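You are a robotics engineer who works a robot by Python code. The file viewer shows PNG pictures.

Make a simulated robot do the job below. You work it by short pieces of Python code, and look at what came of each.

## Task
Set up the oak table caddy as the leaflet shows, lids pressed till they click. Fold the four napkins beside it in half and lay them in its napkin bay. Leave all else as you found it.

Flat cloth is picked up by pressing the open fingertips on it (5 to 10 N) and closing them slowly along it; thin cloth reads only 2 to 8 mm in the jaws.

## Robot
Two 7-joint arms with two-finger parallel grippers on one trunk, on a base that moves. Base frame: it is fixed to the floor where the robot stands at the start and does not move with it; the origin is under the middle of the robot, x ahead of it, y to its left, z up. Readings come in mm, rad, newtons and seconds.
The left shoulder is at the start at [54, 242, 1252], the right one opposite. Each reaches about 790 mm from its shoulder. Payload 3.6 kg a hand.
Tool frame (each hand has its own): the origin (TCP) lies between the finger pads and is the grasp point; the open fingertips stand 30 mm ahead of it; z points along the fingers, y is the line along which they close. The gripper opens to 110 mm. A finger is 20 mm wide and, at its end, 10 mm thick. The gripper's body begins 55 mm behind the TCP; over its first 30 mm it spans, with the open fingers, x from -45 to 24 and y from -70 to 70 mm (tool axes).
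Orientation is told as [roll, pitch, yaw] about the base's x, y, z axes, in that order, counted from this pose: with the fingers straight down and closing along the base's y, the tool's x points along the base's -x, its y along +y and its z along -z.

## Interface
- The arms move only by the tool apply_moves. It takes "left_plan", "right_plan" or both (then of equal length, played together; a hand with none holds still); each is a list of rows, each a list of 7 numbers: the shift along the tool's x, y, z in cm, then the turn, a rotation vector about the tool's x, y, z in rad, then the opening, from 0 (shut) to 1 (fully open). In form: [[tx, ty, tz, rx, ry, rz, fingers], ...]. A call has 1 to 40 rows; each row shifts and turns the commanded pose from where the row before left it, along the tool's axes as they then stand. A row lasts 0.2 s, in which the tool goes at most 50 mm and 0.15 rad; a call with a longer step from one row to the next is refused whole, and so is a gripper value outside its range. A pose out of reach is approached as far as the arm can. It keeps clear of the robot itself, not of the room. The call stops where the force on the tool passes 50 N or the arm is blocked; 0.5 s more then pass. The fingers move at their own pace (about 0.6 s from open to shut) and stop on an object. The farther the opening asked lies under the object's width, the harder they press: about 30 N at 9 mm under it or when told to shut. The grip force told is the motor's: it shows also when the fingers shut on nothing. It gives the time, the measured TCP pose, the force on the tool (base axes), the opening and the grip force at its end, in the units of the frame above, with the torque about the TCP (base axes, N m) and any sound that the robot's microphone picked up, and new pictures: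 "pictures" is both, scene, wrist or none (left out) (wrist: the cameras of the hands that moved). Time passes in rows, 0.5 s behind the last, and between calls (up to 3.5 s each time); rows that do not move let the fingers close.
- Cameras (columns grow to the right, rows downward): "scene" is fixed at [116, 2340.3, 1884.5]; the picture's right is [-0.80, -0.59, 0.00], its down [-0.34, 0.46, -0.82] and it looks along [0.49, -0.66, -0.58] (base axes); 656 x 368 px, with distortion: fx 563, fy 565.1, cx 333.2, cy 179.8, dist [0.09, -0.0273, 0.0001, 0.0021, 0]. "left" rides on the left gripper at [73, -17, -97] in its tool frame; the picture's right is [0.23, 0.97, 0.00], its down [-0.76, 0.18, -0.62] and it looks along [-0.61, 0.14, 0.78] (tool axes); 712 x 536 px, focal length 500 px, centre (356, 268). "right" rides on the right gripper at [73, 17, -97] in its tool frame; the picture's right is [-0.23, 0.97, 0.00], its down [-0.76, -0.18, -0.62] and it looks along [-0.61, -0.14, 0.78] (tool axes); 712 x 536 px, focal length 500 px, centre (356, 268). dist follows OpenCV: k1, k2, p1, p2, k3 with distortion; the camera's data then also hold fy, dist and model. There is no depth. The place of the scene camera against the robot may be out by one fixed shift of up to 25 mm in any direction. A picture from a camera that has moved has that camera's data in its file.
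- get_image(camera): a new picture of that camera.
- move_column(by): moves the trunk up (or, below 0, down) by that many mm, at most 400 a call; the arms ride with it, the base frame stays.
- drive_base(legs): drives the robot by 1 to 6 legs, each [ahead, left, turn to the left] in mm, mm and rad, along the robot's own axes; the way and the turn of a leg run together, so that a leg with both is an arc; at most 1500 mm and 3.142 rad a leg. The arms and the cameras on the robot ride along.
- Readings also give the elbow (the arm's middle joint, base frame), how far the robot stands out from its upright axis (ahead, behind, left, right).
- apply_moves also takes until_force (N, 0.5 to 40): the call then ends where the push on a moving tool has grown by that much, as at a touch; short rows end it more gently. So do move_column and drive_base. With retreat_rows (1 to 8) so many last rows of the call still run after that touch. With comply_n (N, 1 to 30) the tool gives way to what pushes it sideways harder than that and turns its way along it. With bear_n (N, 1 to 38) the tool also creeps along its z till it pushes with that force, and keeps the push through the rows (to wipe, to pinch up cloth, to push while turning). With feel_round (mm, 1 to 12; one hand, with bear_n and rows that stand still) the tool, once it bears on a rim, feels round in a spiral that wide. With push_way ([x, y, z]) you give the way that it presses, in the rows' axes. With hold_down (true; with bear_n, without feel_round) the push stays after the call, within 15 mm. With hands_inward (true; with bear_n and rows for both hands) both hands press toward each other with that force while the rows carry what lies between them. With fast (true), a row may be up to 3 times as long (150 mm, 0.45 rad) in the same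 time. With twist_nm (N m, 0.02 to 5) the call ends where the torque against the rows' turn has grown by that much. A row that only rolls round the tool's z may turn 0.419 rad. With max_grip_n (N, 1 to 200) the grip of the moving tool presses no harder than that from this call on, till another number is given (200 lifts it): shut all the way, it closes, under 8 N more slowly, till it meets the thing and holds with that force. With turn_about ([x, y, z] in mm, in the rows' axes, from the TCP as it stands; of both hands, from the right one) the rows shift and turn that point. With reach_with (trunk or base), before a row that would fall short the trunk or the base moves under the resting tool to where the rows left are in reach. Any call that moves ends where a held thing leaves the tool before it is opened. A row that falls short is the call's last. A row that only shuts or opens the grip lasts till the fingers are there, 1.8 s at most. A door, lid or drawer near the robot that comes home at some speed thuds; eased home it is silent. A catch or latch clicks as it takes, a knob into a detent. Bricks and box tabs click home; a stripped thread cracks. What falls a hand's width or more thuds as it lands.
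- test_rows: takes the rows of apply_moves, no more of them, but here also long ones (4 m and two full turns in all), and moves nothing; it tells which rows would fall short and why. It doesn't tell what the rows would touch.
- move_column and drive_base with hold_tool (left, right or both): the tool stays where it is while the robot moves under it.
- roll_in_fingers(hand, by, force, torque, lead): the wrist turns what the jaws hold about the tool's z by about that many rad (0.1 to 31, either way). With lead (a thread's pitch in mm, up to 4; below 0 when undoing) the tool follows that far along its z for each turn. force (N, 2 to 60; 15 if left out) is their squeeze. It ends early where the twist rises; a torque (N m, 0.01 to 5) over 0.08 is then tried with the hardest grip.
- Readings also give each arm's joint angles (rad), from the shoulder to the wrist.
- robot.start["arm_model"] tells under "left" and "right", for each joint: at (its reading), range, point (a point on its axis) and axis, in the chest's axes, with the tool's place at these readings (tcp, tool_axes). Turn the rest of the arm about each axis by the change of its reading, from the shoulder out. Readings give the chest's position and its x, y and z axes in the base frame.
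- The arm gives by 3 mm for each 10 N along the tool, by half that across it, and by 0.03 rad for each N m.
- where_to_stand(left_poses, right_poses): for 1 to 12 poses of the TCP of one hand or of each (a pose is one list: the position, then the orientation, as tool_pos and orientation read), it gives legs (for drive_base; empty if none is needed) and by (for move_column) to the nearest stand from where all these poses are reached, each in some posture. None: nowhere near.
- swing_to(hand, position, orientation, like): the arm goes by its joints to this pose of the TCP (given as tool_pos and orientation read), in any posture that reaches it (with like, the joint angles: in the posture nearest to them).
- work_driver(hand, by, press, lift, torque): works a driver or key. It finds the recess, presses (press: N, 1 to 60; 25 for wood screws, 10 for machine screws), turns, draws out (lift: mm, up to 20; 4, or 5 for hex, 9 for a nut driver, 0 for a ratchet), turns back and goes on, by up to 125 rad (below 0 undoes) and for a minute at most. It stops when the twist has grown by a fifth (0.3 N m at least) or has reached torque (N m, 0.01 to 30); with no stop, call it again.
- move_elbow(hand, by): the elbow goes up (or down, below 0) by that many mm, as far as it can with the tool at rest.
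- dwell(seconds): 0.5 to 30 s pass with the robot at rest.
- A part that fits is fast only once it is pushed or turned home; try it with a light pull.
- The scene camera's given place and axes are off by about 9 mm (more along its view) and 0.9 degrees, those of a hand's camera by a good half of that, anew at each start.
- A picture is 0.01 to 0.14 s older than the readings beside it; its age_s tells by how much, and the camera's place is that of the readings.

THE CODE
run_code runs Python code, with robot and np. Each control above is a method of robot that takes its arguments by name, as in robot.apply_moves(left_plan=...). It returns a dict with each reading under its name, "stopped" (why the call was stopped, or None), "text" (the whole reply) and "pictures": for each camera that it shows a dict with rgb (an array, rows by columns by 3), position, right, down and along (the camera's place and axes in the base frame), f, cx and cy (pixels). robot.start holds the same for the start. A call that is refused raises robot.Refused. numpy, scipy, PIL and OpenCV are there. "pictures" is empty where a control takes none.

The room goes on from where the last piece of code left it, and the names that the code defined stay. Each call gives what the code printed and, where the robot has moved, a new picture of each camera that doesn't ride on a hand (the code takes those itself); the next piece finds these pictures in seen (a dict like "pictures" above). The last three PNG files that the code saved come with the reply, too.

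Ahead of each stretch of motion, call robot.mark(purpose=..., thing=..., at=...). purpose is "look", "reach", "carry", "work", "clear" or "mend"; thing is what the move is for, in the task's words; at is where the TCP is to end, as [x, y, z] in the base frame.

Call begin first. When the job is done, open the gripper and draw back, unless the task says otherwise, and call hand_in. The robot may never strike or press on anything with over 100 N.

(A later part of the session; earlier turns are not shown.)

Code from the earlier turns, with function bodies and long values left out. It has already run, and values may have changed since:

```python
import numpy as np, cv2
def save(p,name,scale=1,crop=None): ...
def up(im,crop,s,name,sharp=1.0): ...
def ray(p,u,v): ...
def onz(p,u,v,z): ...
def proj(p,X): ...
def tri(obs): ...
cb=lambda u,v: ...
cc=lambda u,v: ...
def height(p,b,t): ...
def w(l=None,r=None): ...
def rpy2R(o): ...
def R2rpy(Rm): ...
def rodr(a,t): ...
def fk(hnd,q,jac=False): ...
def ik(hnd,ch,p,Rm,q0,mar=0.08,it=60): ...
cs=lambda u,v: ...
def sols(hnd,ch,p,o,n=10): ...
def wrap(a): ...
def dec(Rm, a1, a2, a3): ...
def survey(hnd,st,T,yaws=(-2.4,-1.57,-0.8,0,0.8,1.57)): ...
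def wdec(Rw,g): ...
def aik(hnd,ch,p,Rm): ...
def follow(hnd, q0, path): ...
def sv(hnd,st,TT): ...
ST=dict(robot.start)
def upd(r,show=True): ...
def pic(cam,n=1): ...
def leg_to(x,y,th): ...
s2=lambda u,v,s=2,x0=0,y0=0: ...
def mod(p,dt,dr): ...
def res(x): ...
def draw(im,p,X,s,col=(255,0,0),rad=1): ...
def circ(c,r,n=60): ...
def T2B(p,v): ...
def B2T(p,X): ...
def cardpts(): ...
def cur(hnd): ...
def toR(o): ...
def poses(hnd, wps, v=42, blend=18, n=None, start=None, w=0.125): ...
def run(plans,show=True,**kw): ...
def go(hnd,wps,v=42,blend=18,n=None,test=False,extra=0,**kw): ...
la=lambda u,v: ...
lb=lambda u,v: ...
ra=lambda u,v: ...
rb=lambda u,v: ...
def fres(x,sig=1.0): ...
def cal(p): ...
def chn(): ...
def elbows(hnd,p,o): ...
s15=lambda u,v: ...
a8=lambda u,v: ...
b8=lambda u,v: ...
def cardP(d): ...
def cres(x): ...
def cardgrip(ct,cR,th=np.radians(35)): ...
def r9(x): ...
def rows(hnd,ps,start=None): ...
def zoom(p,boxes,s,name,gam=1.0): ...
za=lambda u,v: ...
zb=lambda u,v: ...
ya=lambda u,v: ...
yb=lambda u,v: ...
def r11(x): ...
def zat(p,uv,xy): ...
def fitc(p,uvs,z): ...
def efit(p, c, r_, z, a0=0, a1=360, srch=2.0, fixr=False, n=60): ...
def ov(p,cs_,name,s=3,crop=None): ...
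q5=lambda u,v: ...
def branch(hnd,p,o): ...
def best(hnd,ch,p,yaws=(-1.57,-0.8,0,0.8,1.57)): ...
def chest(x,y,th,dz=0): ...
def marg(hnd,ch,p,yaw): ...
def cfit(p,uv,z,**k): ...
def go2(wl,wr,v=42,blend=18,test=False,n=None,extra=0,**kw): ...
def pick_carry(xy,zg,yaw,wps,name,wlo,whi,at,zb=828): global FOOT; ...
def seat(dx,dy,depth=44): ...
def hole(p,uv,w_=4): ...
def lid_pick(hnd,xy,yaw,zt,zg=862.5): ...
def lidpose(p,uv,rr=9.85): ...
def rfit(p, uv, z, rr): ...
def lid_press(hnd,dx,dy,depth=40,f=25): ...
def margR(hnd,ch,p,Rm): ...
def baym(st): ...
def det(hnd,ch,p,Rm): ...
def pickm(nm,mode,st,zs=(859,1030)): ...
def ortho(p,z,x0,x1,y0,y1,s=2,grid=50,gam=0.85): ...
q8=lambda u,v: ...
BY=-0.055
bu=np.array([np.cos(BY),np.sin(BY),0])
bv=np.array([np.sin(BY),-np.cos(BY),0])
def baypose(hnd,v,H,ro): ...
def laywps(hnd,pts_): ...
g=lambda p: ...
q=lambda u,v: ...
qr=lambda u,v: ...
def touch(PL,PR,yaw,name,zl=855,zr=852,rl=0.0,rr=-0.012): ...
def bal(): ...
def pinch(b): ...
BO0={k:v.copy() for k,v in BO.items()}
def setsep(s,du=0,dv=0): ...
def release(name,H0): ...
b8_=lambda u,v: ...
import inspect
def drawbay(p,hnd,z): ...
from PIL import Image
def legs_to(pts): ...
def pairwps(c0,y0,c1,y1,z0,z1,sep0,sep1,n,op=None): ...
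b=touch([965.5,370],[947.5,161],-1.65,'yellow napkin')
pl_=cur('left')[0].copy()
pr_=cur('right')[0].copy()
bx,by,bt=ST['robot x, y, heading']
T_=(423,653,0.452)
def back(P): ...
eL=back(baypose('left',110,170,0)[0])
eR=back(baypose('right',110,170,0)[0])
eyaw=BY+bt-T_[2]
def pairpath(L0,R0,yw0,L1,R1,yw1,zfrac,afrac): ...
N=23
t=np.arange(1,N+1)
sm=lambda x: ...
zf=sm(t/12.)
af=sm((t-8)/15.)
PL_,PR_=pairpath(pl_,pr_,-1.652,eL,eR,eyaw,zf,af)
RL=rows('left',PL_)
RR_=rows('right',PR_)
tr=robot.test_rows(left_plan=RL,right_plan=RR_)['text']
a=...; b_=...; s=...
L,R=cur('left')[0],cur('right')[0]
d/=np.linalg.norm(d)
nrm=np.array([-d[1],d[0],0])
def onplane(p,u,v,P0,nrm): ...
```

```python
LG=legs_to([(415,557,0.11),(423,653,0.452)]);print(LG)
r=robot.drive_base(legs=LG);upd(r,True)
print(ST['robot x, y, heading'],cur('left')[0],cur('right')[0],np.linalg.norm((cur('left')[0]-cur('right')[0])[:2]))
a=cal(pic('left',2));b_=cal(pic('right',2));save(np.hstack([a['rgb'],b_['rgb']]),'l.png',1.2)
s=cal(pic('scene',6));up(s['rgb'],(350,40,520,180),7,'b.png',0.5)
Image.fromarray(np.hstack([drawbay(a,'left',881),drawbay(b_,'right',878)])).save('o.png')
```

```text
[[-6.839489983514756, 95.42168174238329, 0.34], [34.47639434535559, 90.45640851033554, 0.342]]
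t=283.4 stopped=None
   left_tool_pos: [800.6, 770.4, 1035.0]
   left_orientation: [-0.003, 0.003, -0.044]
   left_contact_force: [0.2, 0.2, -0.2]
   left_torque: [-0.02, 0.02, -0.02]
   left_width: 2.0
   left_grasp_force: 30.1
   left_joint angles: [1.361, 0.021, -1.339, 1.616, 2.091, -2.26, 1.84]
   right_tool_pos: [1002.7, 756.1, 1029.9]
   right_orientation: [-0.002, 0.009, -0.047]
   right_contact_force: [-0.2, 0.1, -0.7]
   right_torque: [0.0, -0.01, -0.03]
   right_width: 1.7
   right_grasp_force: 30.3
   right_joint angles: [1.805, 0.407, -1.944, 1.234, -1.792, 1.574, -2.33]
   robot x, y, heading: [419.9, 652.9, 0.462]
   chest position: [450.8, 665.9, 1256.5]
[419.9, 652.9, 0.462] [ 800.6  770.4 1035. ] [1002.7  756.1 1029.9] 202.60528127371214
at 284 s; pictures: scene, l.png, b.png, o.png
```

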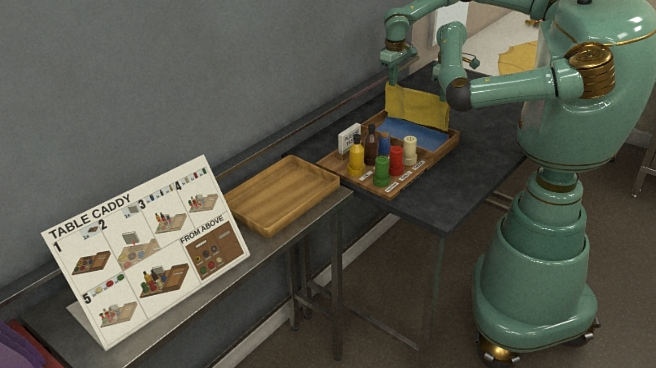

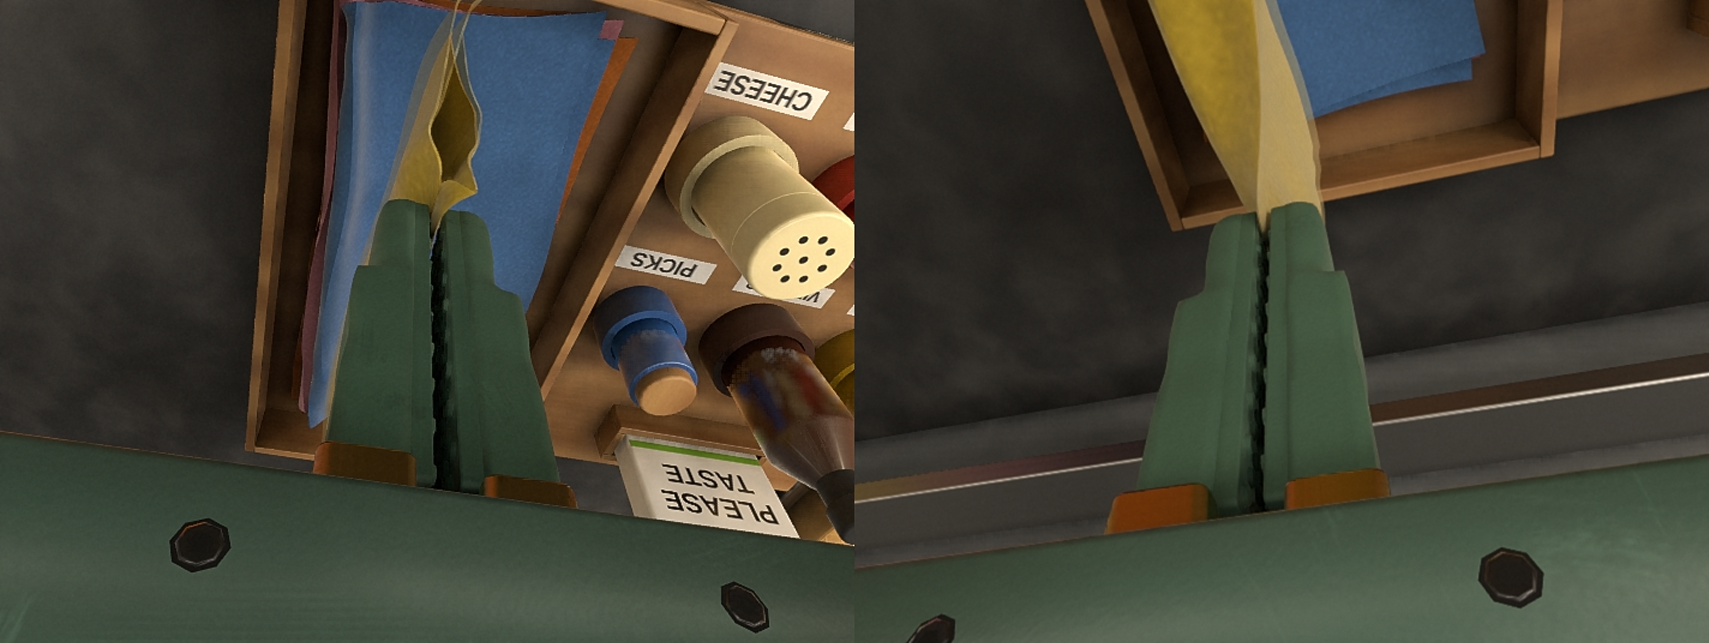

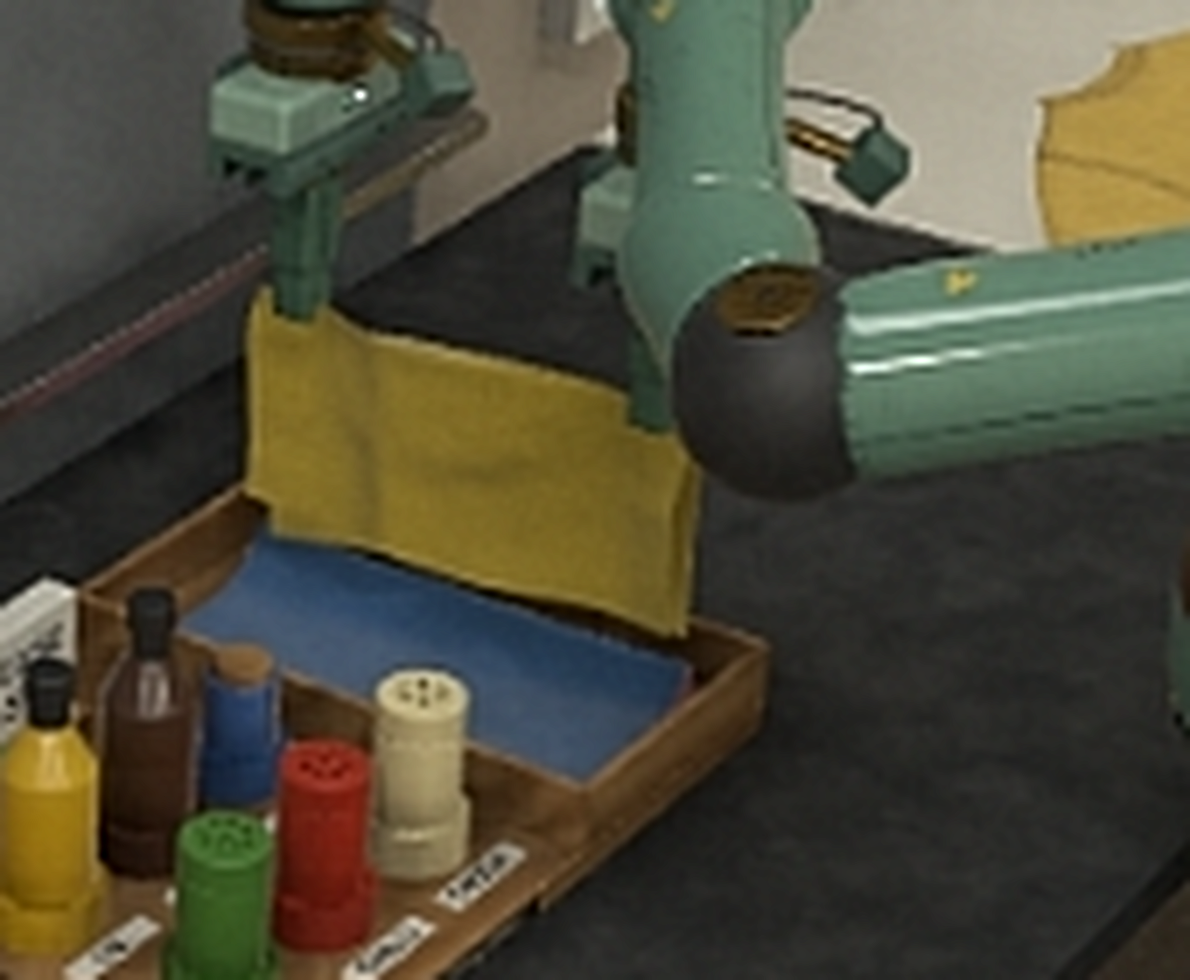

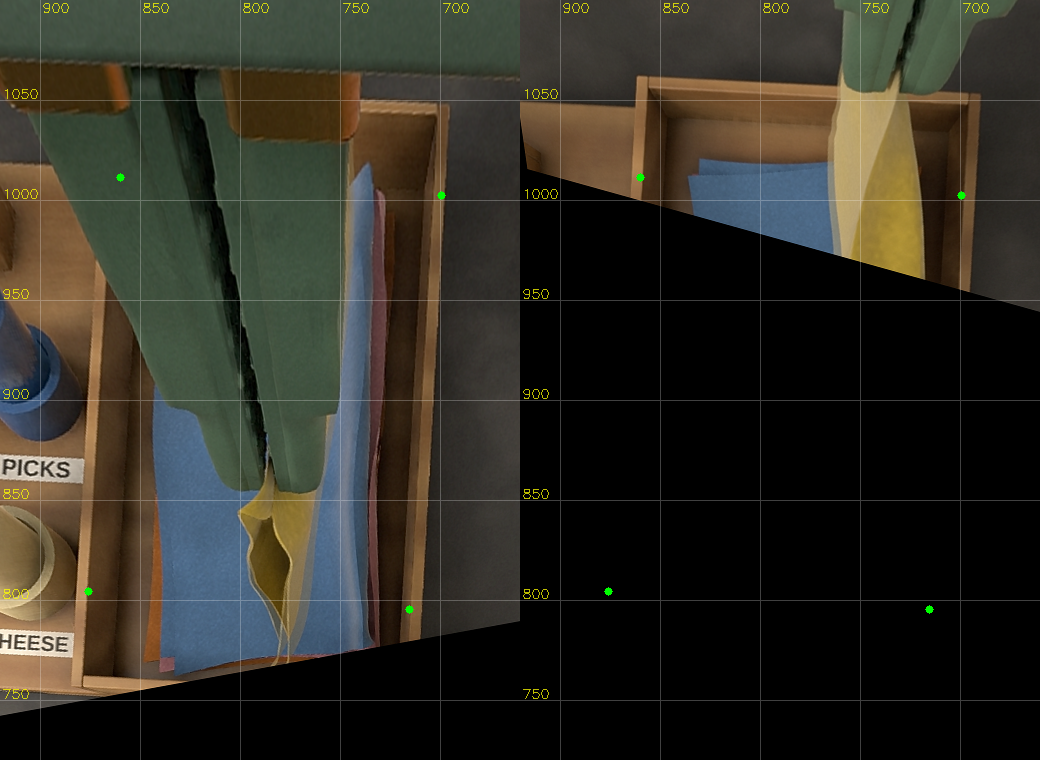

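```python
setsep(206,du=2)
PRE=[(45,166,0),(10,141,0)]
r=go2(laywps('left',PRE),laywps('right',PRE),v=24,blend=12,extra=1)
a=cal(pic('left',2));b_=cal(pic('right',2));save(np.hstack([a['rgb'],b_['rgb']]),'l.png',1.2)
s=cal(pic('scene',6));up(s['rgb'],(350,50,490,180),8,'b.png',0.5)
```

```text
t=288.1 rows=8 stopped=None
   left [806.4, 864.3, 1008.9] [0.005, 0.0, -0.054] F [0.8, 0.0, -0.2] T [-0.01, -0.01, -0.02] w 2.0 g 30.2 q [1.3, 0.2, -1.3, 1.7, 2.0, -2.3, 1.6] el [600.0, 1059.0, 1143.0]
   right [1011.8, 848.6, 1005.9] [0.004, 0.004, -0.058] F [-1.2, 0.3, -0.5] T [-0.03, -0.04, -0.02] w 1.7 g 29.6 q [1.7, 0.0, -1.9, 0.6, -1.7, 1.6, -2.5] el [844.0, 617.0, 1247.0]
   > left joints allow a turn about the tool's z of: [4.887, -1.571]
   > right joints allow a turn about the tool's z of: [5.585, -0.349]
at 289 s; pictures: scene, l.png, b.png
```

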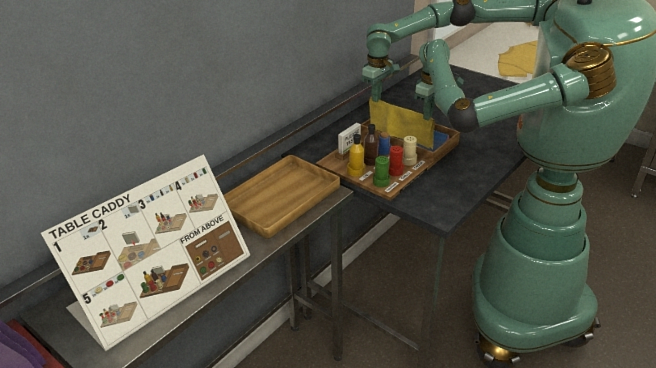

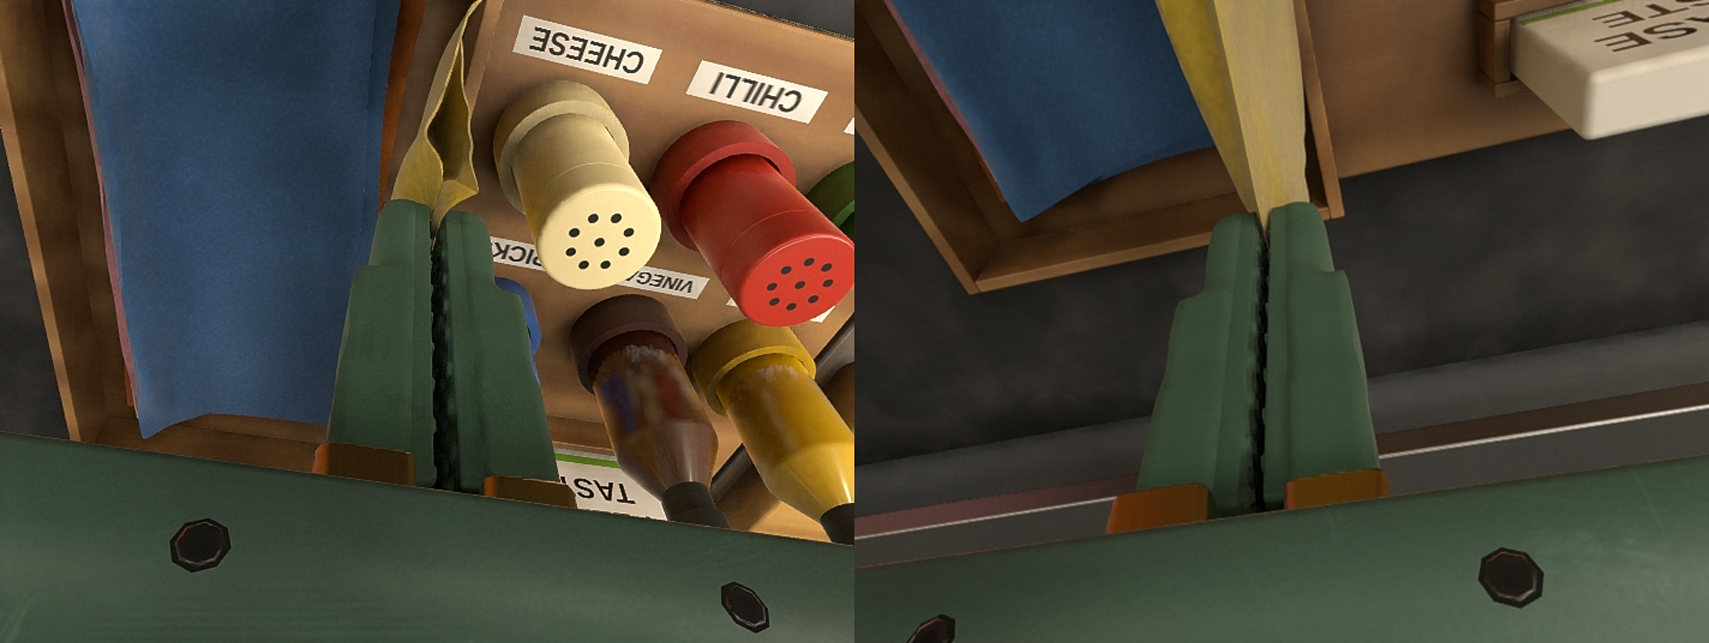

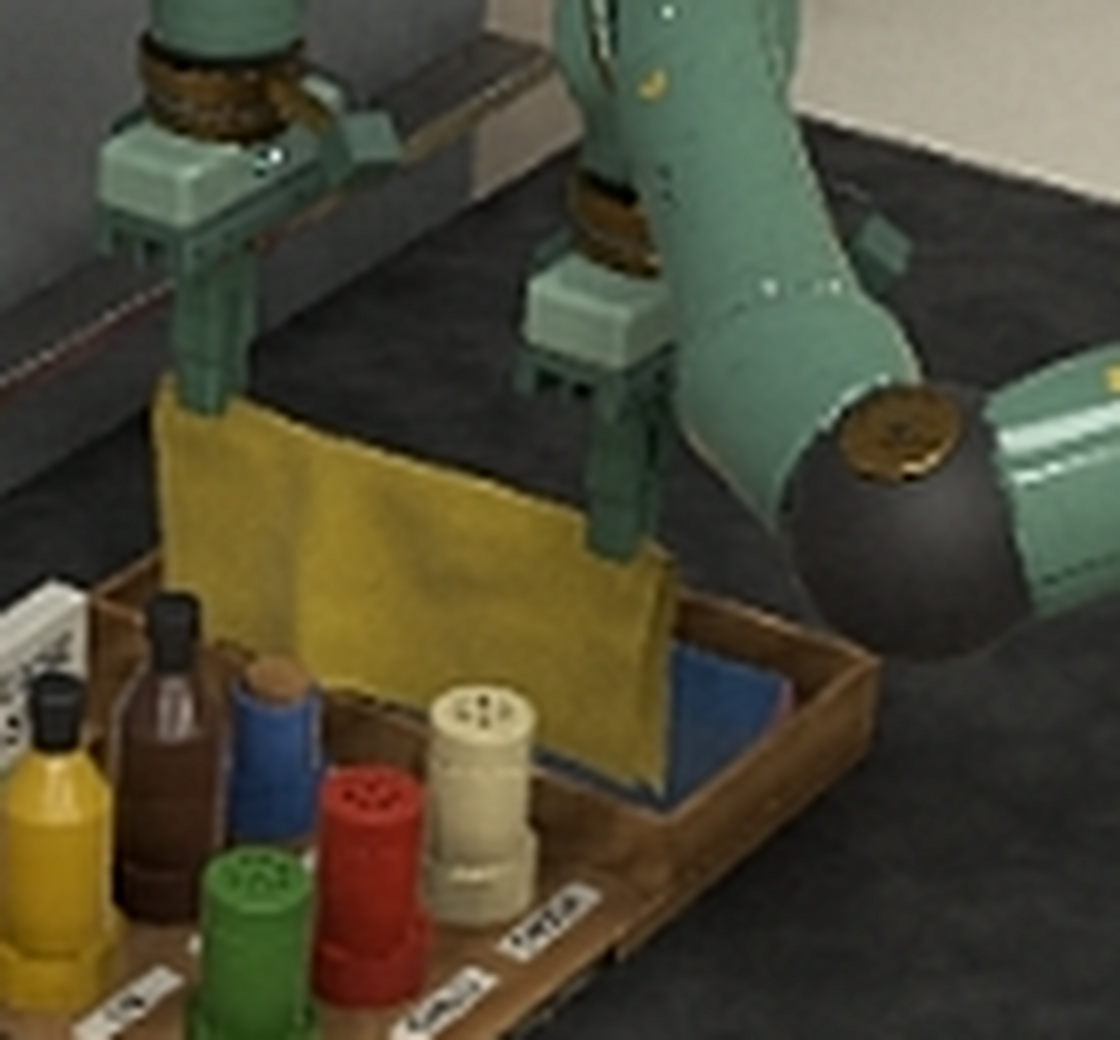

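```python
L=cur('left')[0];nrm=bv.copy()
for (u,v) in [(655,792),(540,750),(380,700),(300,680),(165,595),(672,565),(160,385),(400,452)]:
    P=onplane(s,350+u/8-0.5,50+v/8-0.5,L,nrm);print((u,v),P,'u',round(float((P-BO0['left'])@bu),1),'H',round(P[2]-845,1))
for hnd in('left','right'):
    tip=cur(hnd)[0]+[0,7,-22];print(hnd,(np.array(proj(s,tip[None]))[0]+0.5-[350,50])*8)
```

```text
(655, 792) [771.7 866.2 888. ] u -31.8 H 43.0
(540, 750) [826.7 863.2 887. ] u 23.2 H 42.0
(380, 700) [905.9 858.8 881.4] u 102.5 H 36.4
(300, 680) [946.8 856.6 876. ] u 143.5 H 31.0
(165, 595) [1019.5  852.6  892. ] u 216.3 H 47.0
(672, 565) [775.9 866.  992.3] u -27.6 H 147.3
(160, 385) [1026.5  852.2  991.7] u 223.3 H 146.7
(400, 452) [905.1 858.9 999.9] u 101.7 H 154.9
left [596.  560.5]
right [184.1 413.8]
at 289 s; pictures: none, as the robot has not moved
```

```python
LAYP=[(16,134,0),(21,116,0),(40,95,.04),(68,68,.1),(100,38,.17),(125,21,.22)]
r=go2(laywps('left',LAYP),laywps('right',LAYP),v=10,blend=4,extra=1)
a=cal(pic('left',2));b_=cal(pic('right',2));save(np.hstack([a['rgb'],b_['rgb']]),'l.png',1.2)
s=cal(pic('scene',6));up(s['rgb'],(350,70,490,180),8,'b.png',0.5)
```

```text
t=293.0 rows=21 stopped=None
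   left [800.5, 745.7, 889.2] [0.211, -0.002, -0.057] F [3.9, 0.4, -0.3] T [-0.06, -0.12, -0.04] w 2.0 g 30.4 q [1.1, -0.1, -1.5, 1.3, 1.6, -2.2, 1.7] el [620.0, 935.0, 1084.0]
   right [1005.8, 729.4, 886.3] [0.216, 0.003, -0.049] F [-4.4, 0.8, -0.3] T [-0.08, 0.07, 0.0] w 1.7 g 30.2 q [1.5, 0.5, -1.9, 1.3, -1.8, 1.1, -2.2] el [882.0, 454.0, 1192.0]
   > left joints allow a turn about the tool's z of: [4.712, -1.222]
   > right joints allow a turn about the tool's z of: [5.585, -0.698]
at 293 s; pictures: scene, l.png, b.png
```

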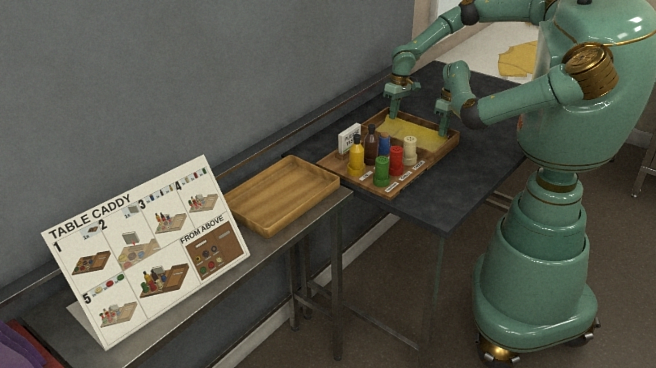

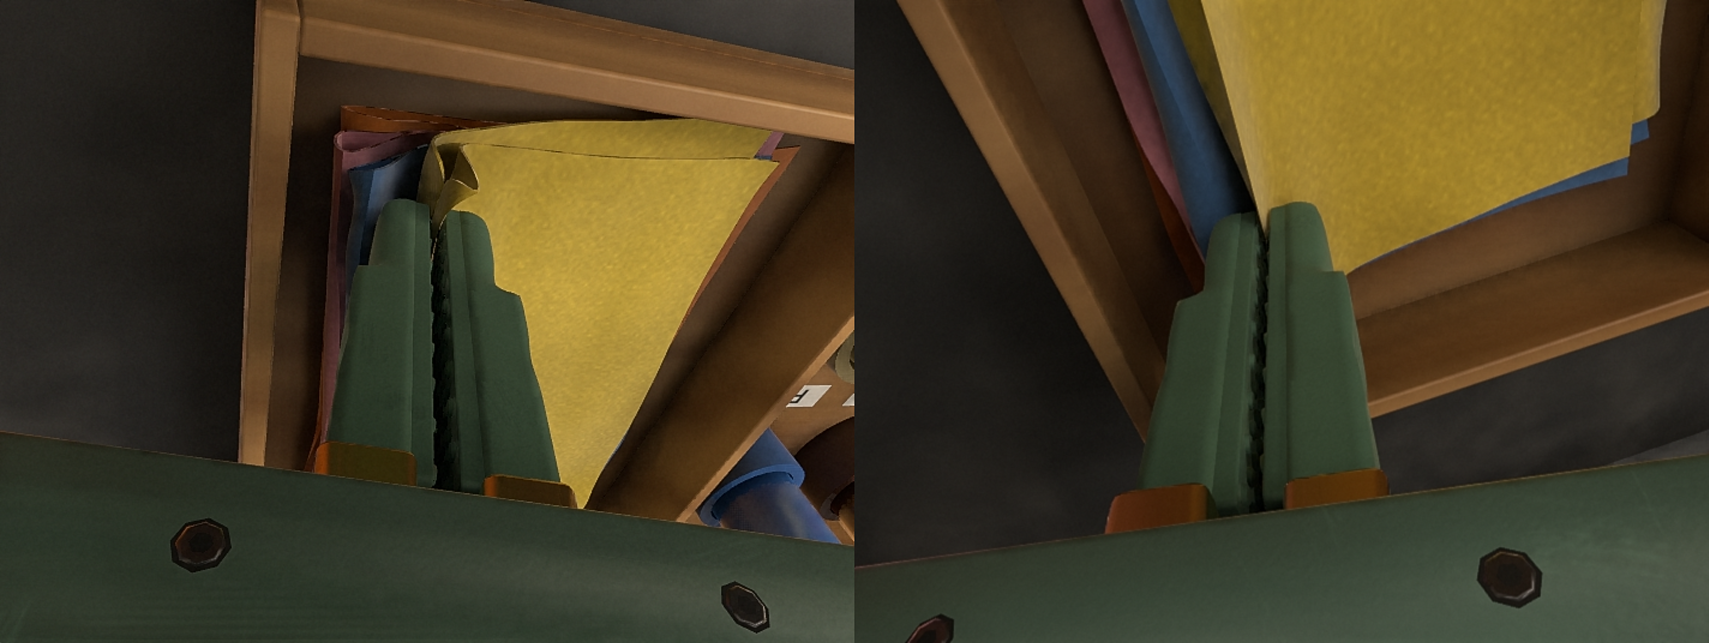

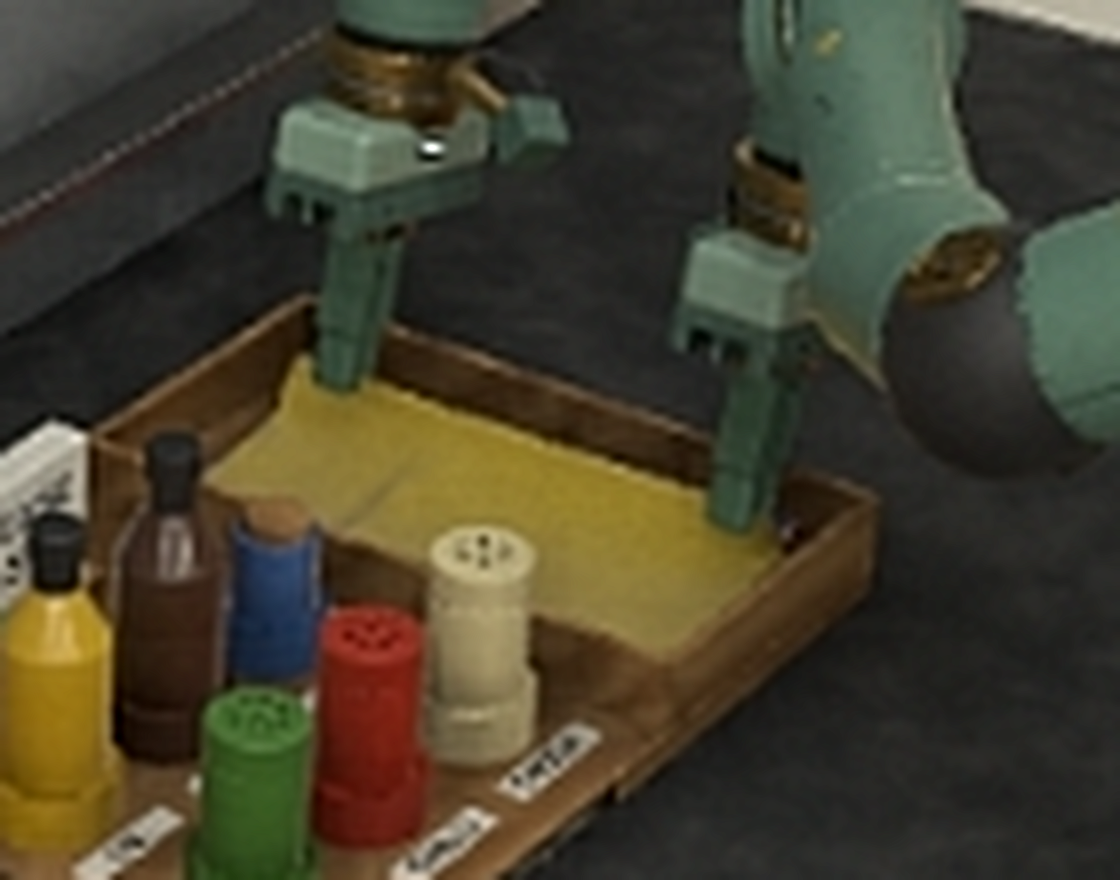

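```python
setsep(203,du=2)
E=[(127,19,.22)]
r=go2(laywps('left',E),laywps('right',E),v=10,blend=0)
a,b_,s=release('yellow napkin',19)
```

```text
t=294.4 rows=1 stopped=None
   left [799.9, 744.1, 886.0] [0.222, 0.003, -0.054] F [1.7, 0.3, -0.3] T [-0.04, -0.05, -0.02] w 2.0 g 30.0 q [1.1, -0.2, -1.5, 1.3, 1.6, -2.2, 1.7] el [621.0, 931.0, 1084.0]
   right [1003.2, 729.0, 883.6] [0.222, -0.002, -0.057] F [-2.1, 0.7, -0.4] T [-0.09, 0.0, -0.01] w 1.7 g 29.9 q [1.5, 0.6, -1.9, 1.3, -1.8, 1.1, -2.2] el [882.0, 452.0, 1191.0]
   > left joints allow a turn about the tool's z of: [4.712, -1.222]
   > right joints allow a turn about the tool's z of: [5.585, -0.698]
t=297.2 rows=8 stopped=None
   left [800.4, 739.5, 972.9] [0.059, 0.0, -0.056] F [0.0, 0.1, -0.3] T [-0.01, 0.0, -0.01] w 20.1 g 0.1 q [1.2, -0.1, -1.4, 1.5, 1.9, -2.3, 1.8] el [634.0, 962.0, 1119.0]
   right [1002.8, 723.9, 970.2] [0.054, -0.007, -0.06] F [-0.1, 0.3, -1.0] T [-0.02, -0.01, 0.0] w 19.8 g 0.2 q [1.7, 0.5, -1.9, 1.3, -1.8, 1.4, -2.2] el [889.0, 463.0, 1254.0]
   > left joints allow a turn about the tool's z of: [5.061, -1.222]
   > right joints allow a turn about the tool's z of: [5.585, -0.698]
at 297 s; pictures: scene, l.png, b.png
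```

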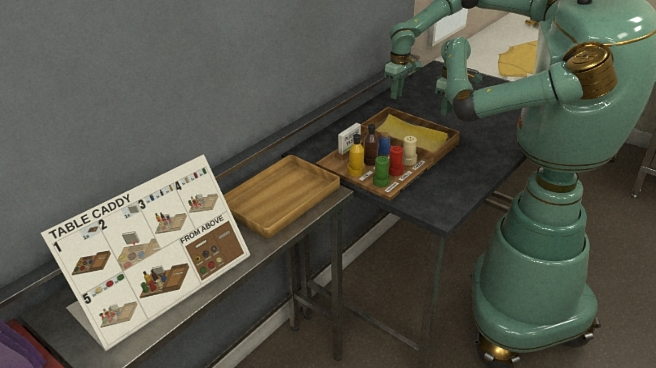

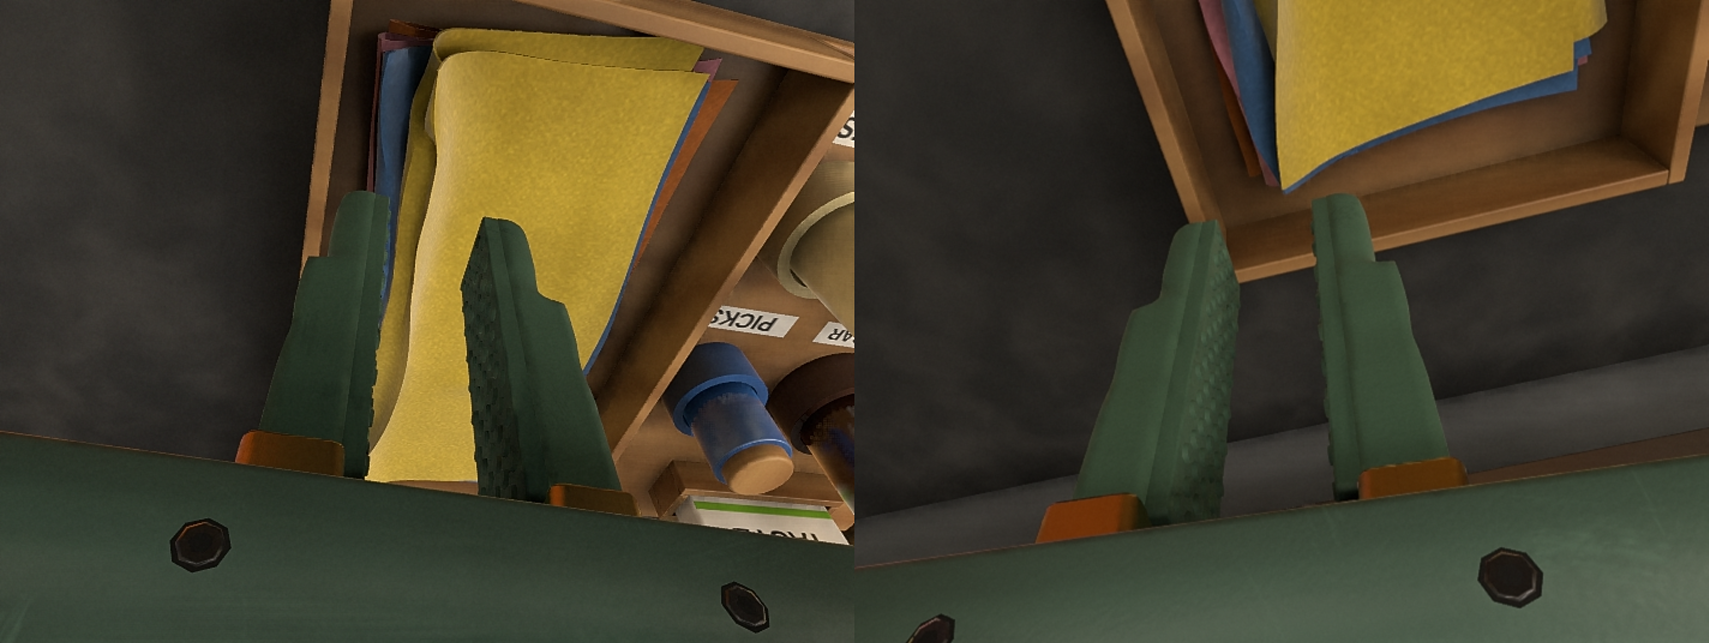

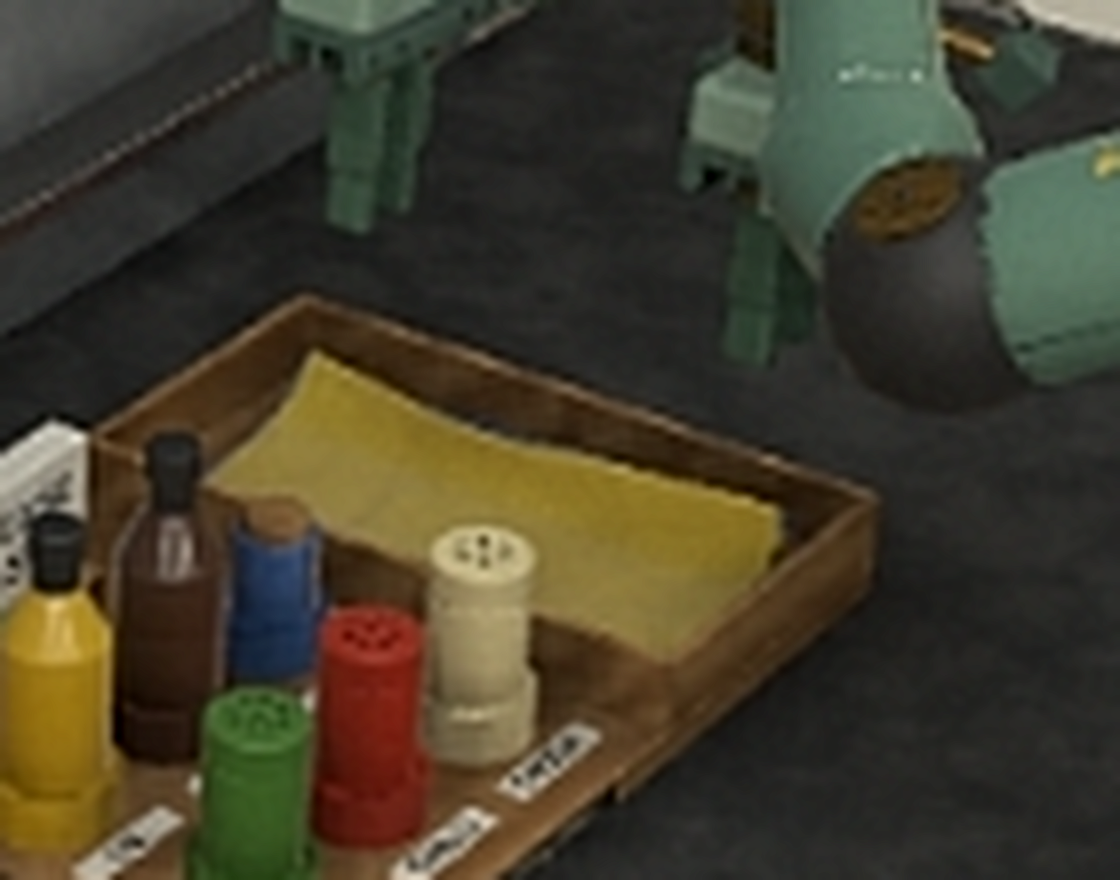

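```python
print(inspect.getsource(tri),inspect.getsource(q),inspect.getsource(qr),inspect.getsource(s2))
up(a['rgb'],(280,0,640,420),3,'l.png',0.3)
up(b_['rgb'],(230,0,680,250),3,'r.png',0.3)
s=cal(pic('scene',12));up(s['rgb'],(370,100,470,160),14,'b.png',0.5)
```

```text
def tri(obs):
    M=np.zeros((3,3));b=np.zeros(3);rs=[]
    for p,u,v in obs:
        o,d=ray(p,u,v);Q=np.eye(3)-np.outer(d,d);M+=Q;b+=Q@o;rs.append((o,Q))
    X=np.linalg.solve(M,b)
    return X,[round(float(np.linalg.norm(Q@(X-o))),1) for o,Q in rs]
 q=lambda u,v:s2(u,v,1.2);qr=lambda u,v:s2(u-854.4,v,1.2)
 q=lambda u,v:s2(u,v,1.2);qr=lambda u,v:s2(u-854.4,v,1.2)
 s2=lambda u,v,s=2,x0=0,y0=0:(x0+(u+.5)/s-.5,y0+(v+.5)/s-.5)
at 297 s; pictures: l.png, r.png, b.png
```

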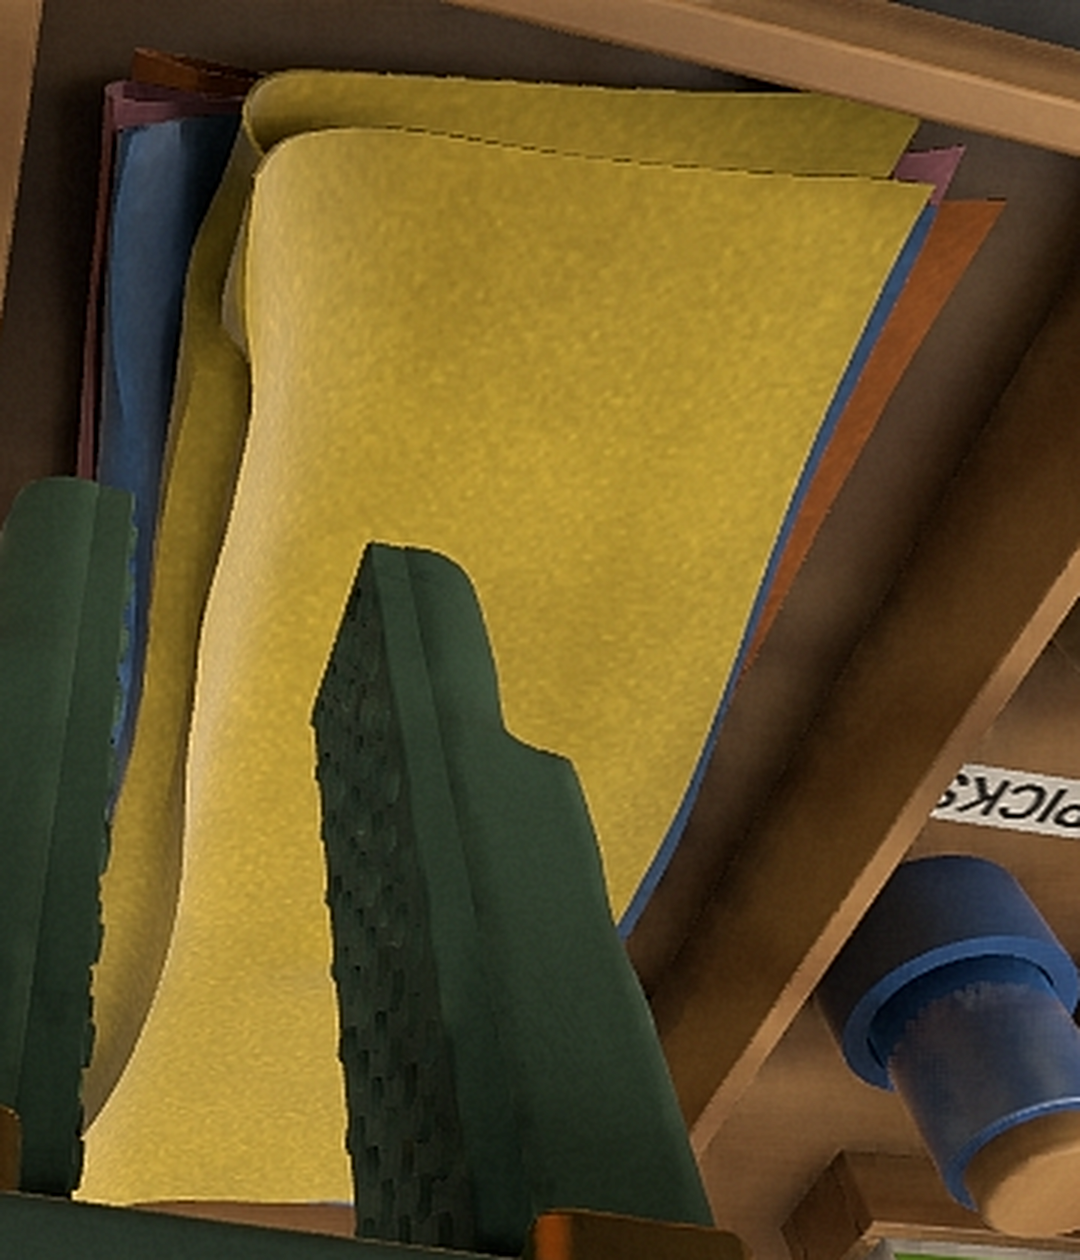

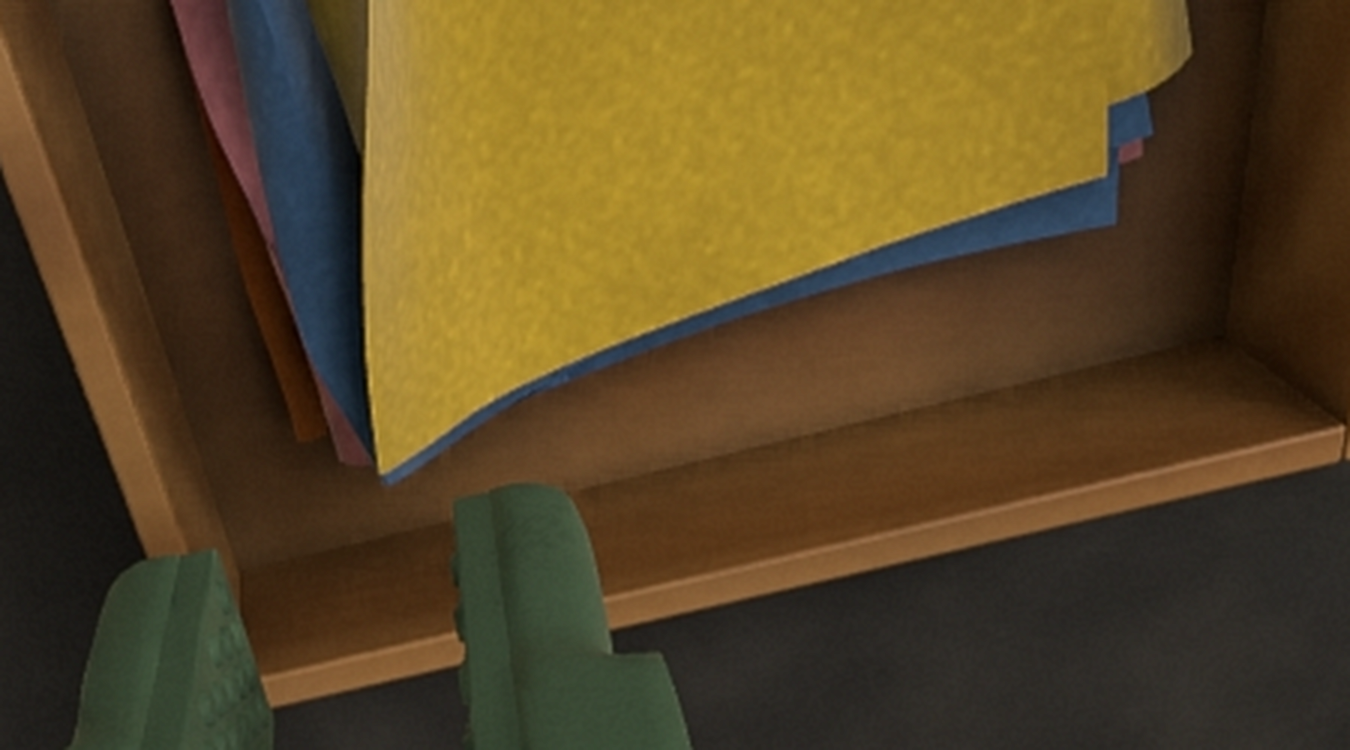

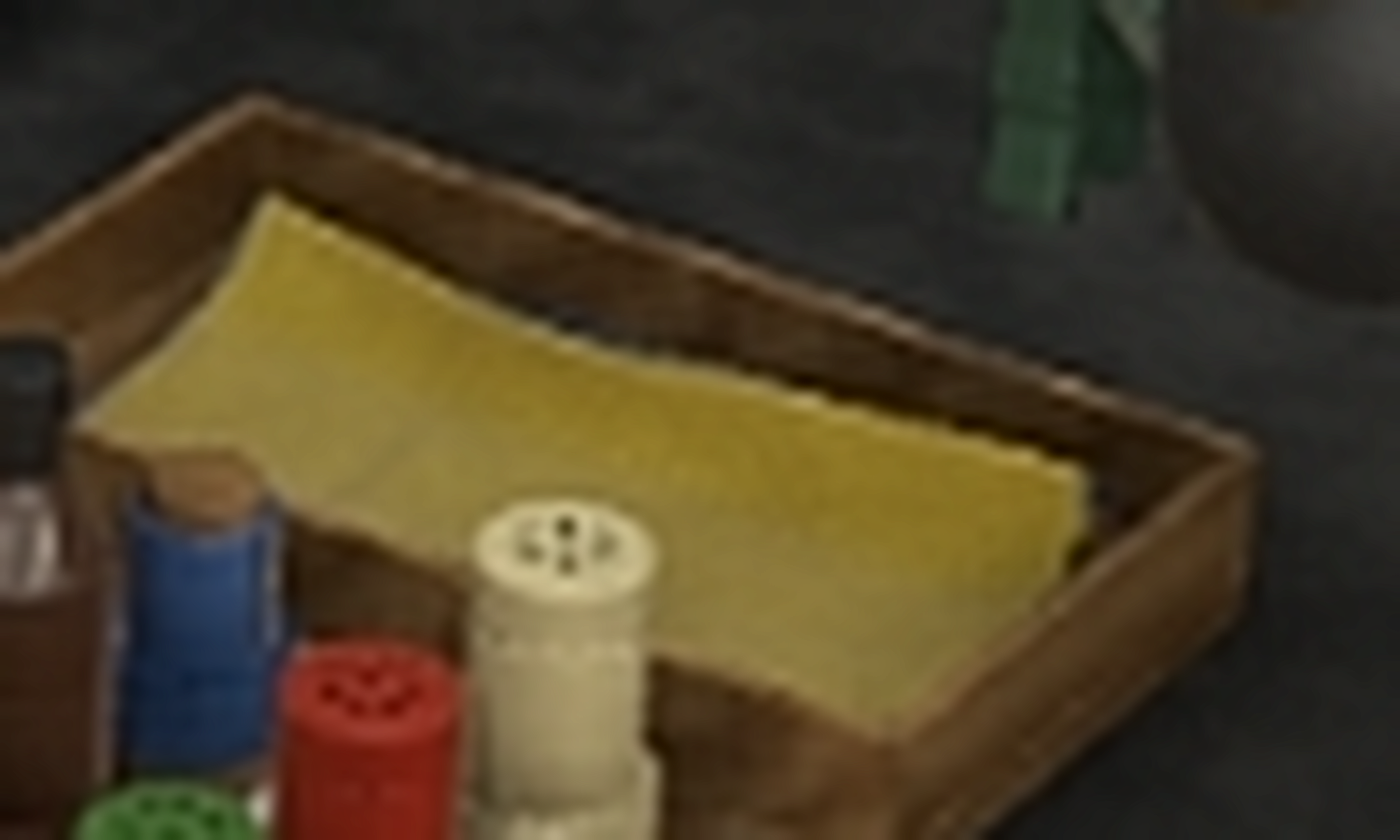

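```python
def uvH(P,hnd='left'):
    d=np.array(P)-BO0[hnd];return (round(float(d@bu+(0 if hnd=='left' else 207.6)),1),round(float(d@bv),1),round(float(d[2]),1))
A=lambda u,v:(a,*s2(u,v,3,280,0));B=lambda u,v:(b_,*s2(u,v,3,230,0));S_=lambda u,v:(s,*s2(u,v,14,370,100))
X,e=tri([A(260,175),S_(1082,470)]);print('near top',uvH(X),e)
X,e=tri([B(381,473),S_(272,195)]);print('far top',uvH(X,'right'),e)
X,e=tri([A(180,900),S_(590,345)]);print('mid top',uvH(X),e)
# check on rim corners
X,e=tri([B(265,690),S_(255,97)]);print('far rim corner',uvH(X,'right'),e)
for nm,o,z,hn in [('up hem near',A(935,185),856,'left'),('low hem near',A(920,120),854,'left'),('up hem far',B(1108,176),853,'right'),('low hem far',B(1192,55),853,'right'),('orange fold near',A(135,50),850,'left'),('orange hem',A(1005,200),847,'left'),('pink fold',A(107,88),860,'left'),('blue fold',A(120,130),866,'left'),('y low fold',A(245,105),872,'left')]:
    P=onz(*o,z);print(nm,uvH(np.r_[P[:2],z],hn))
```

```text
near top (-19.9, 132.2, 39.8) [0.0, 0.0]
far top (223.8, 133.4, 34.0) [1.1, 1.1]
mid top (107.8, 116.0, 32.9) [3.9, 3.9]
far rim corner (245.6, 155.9, 46.4) [1.3, 1.3]
up hem near (-30.0, 33.5, 10.0)
low hem near (-37.2, 39.0, 8.0)
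up hem far (218.6, 26.3, 10.0)
low hem far (205.2, 16.3, 10.0)
orange fold near (-22.4, 147.2, 4.0)
orange hem (-28.5, 16.5, 1.0)
pink fold (-19.4, 150.5, 14.0)
blue fold (-16.3, 148.3, 20.0)
y low fold (-23.9, 134.0, 26.0)
at 297 s; pictures: none, as the robot has not moved
```

```python
setsep(176,du=0)
PAT1=[(116,62,-0.1),(113,35,-0.12)]
PAT2=[(126,26,-0.14),(135,17,-0.15),(136,12,-0.15)]
PAT3=[(135,40,-0.12),(130,105,0.0)]
w=lambda hnd,P:[(*x,0) for x in laywps(hnd,P)]
go2(w('left',PAT1+PAT2+PAT3),w('right',PAT1+PAT2+PAT3),v=20,blend=3,test=True)
n=7
pl={}
for hnd in('left','right'):
    p1=poses(hnd,w(hnd,PAT1),v=18,blend=6,n=6);p1=[(p,R_,0) for p,R_,_ in p1]
    p2=poses(hnd,w(hnd,PAT2),v=7,blend=3,n=6,start=p1[-1][:2]);p2=[(p,R_,0) for p,R_,_ in p2]
    pl[hnd]=rows(hnd,p1+p2)+[[0]*7]
print(robot.test_rows(left_plan=pl['left'],right_plan=pl['right'])['text'])
print(np.round(pl['right'],3))
```

```text
every row is in reach
every row is in reach
[[ 0.2  0.3  0.6  0.   0.  -0.   0. ]
 [ 0.5  0.6  1.3  0.   0.  -0.   0. ]
 [ 0.5  0.8  1.5  0.1  0.  -0.   0. ]
 [ 0.3  0.7  1.5  0.   0.  -0.   0. ]
 [ 0.   0.3  1.4  0.  -0.  -0.   0. ]
 [ 0.   0.1  0.6  0.   0.  -0.   0. ]
 [ 0.  -0.2  0.2  0.   0.   0.   0. ]
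 [-0.  -0.5  0.5  0.  -0.  -0.   0. ]
 [ 0.  -0.5  0.5  0.  -0.  -0.   0. ]
 [ 0.  -0.4  0.6  0.   0.   0.   0. ]
 [ 0.  -0.2  0.6  0.  -0.  -0.   0. ]
 [-0.  -0.   0.3  0.   0.   0.   0. ]
 [ 0.   0.   0.   0.   0.   0.   0. ]]
at 297 s; pictures: scene
```

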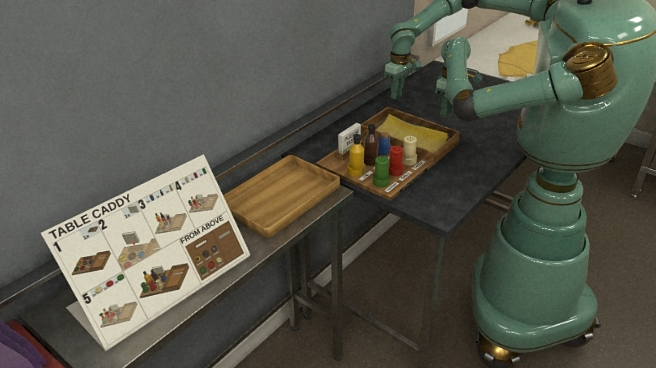

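```python
robot.mark(purpose='work',thing='yellow napkin',at=[float(x) for x in baypose('right',136,12,-0.15)[0]])
r=run(pl,until_force=7)
a=cal(pic('left',2));b_=cal(pic('right',2));save(np.hstack([a['rgb'],b_['rgb']]),'l.png',1.2)
s=cal(pic('scene',6));up(s['rgb'],(350,70,490,180),8,'b.png',0.5)
```

```text
t=302.3 rows=13 stopped=None
   left [812.8, 742.3, 879.7] [-0.157, -0.001, -0.058] F [0.2, -0.4, 1.0] T [0.06, 0.01, 0.0] w 0.0 g 22.8 q [0.9, -0.1, -1.2, 1.4, 1.5, -2.0, 1.3] el [590.0, 954.0, 1050.0]
   right [987.8, 727.5, 877.3] [-0.157, 0.003, -0.054] F [-0.1, 0.5, -0.2] T [-0.08, -0.02, 0.0] w 0.0 g 23.5 q [1.5, 0.3, -2.1, 1.1, -1.9, 1.4, -2.3] el [876.0, 529.0, 1203.0]
   > left joints allow a turn about the tool's z of: [4.363, -1.571]
   > right joints allow a turn about the tool's z of: [5.585, -0.698]
at 302 s; pictures: scene, l.png, b.png
```

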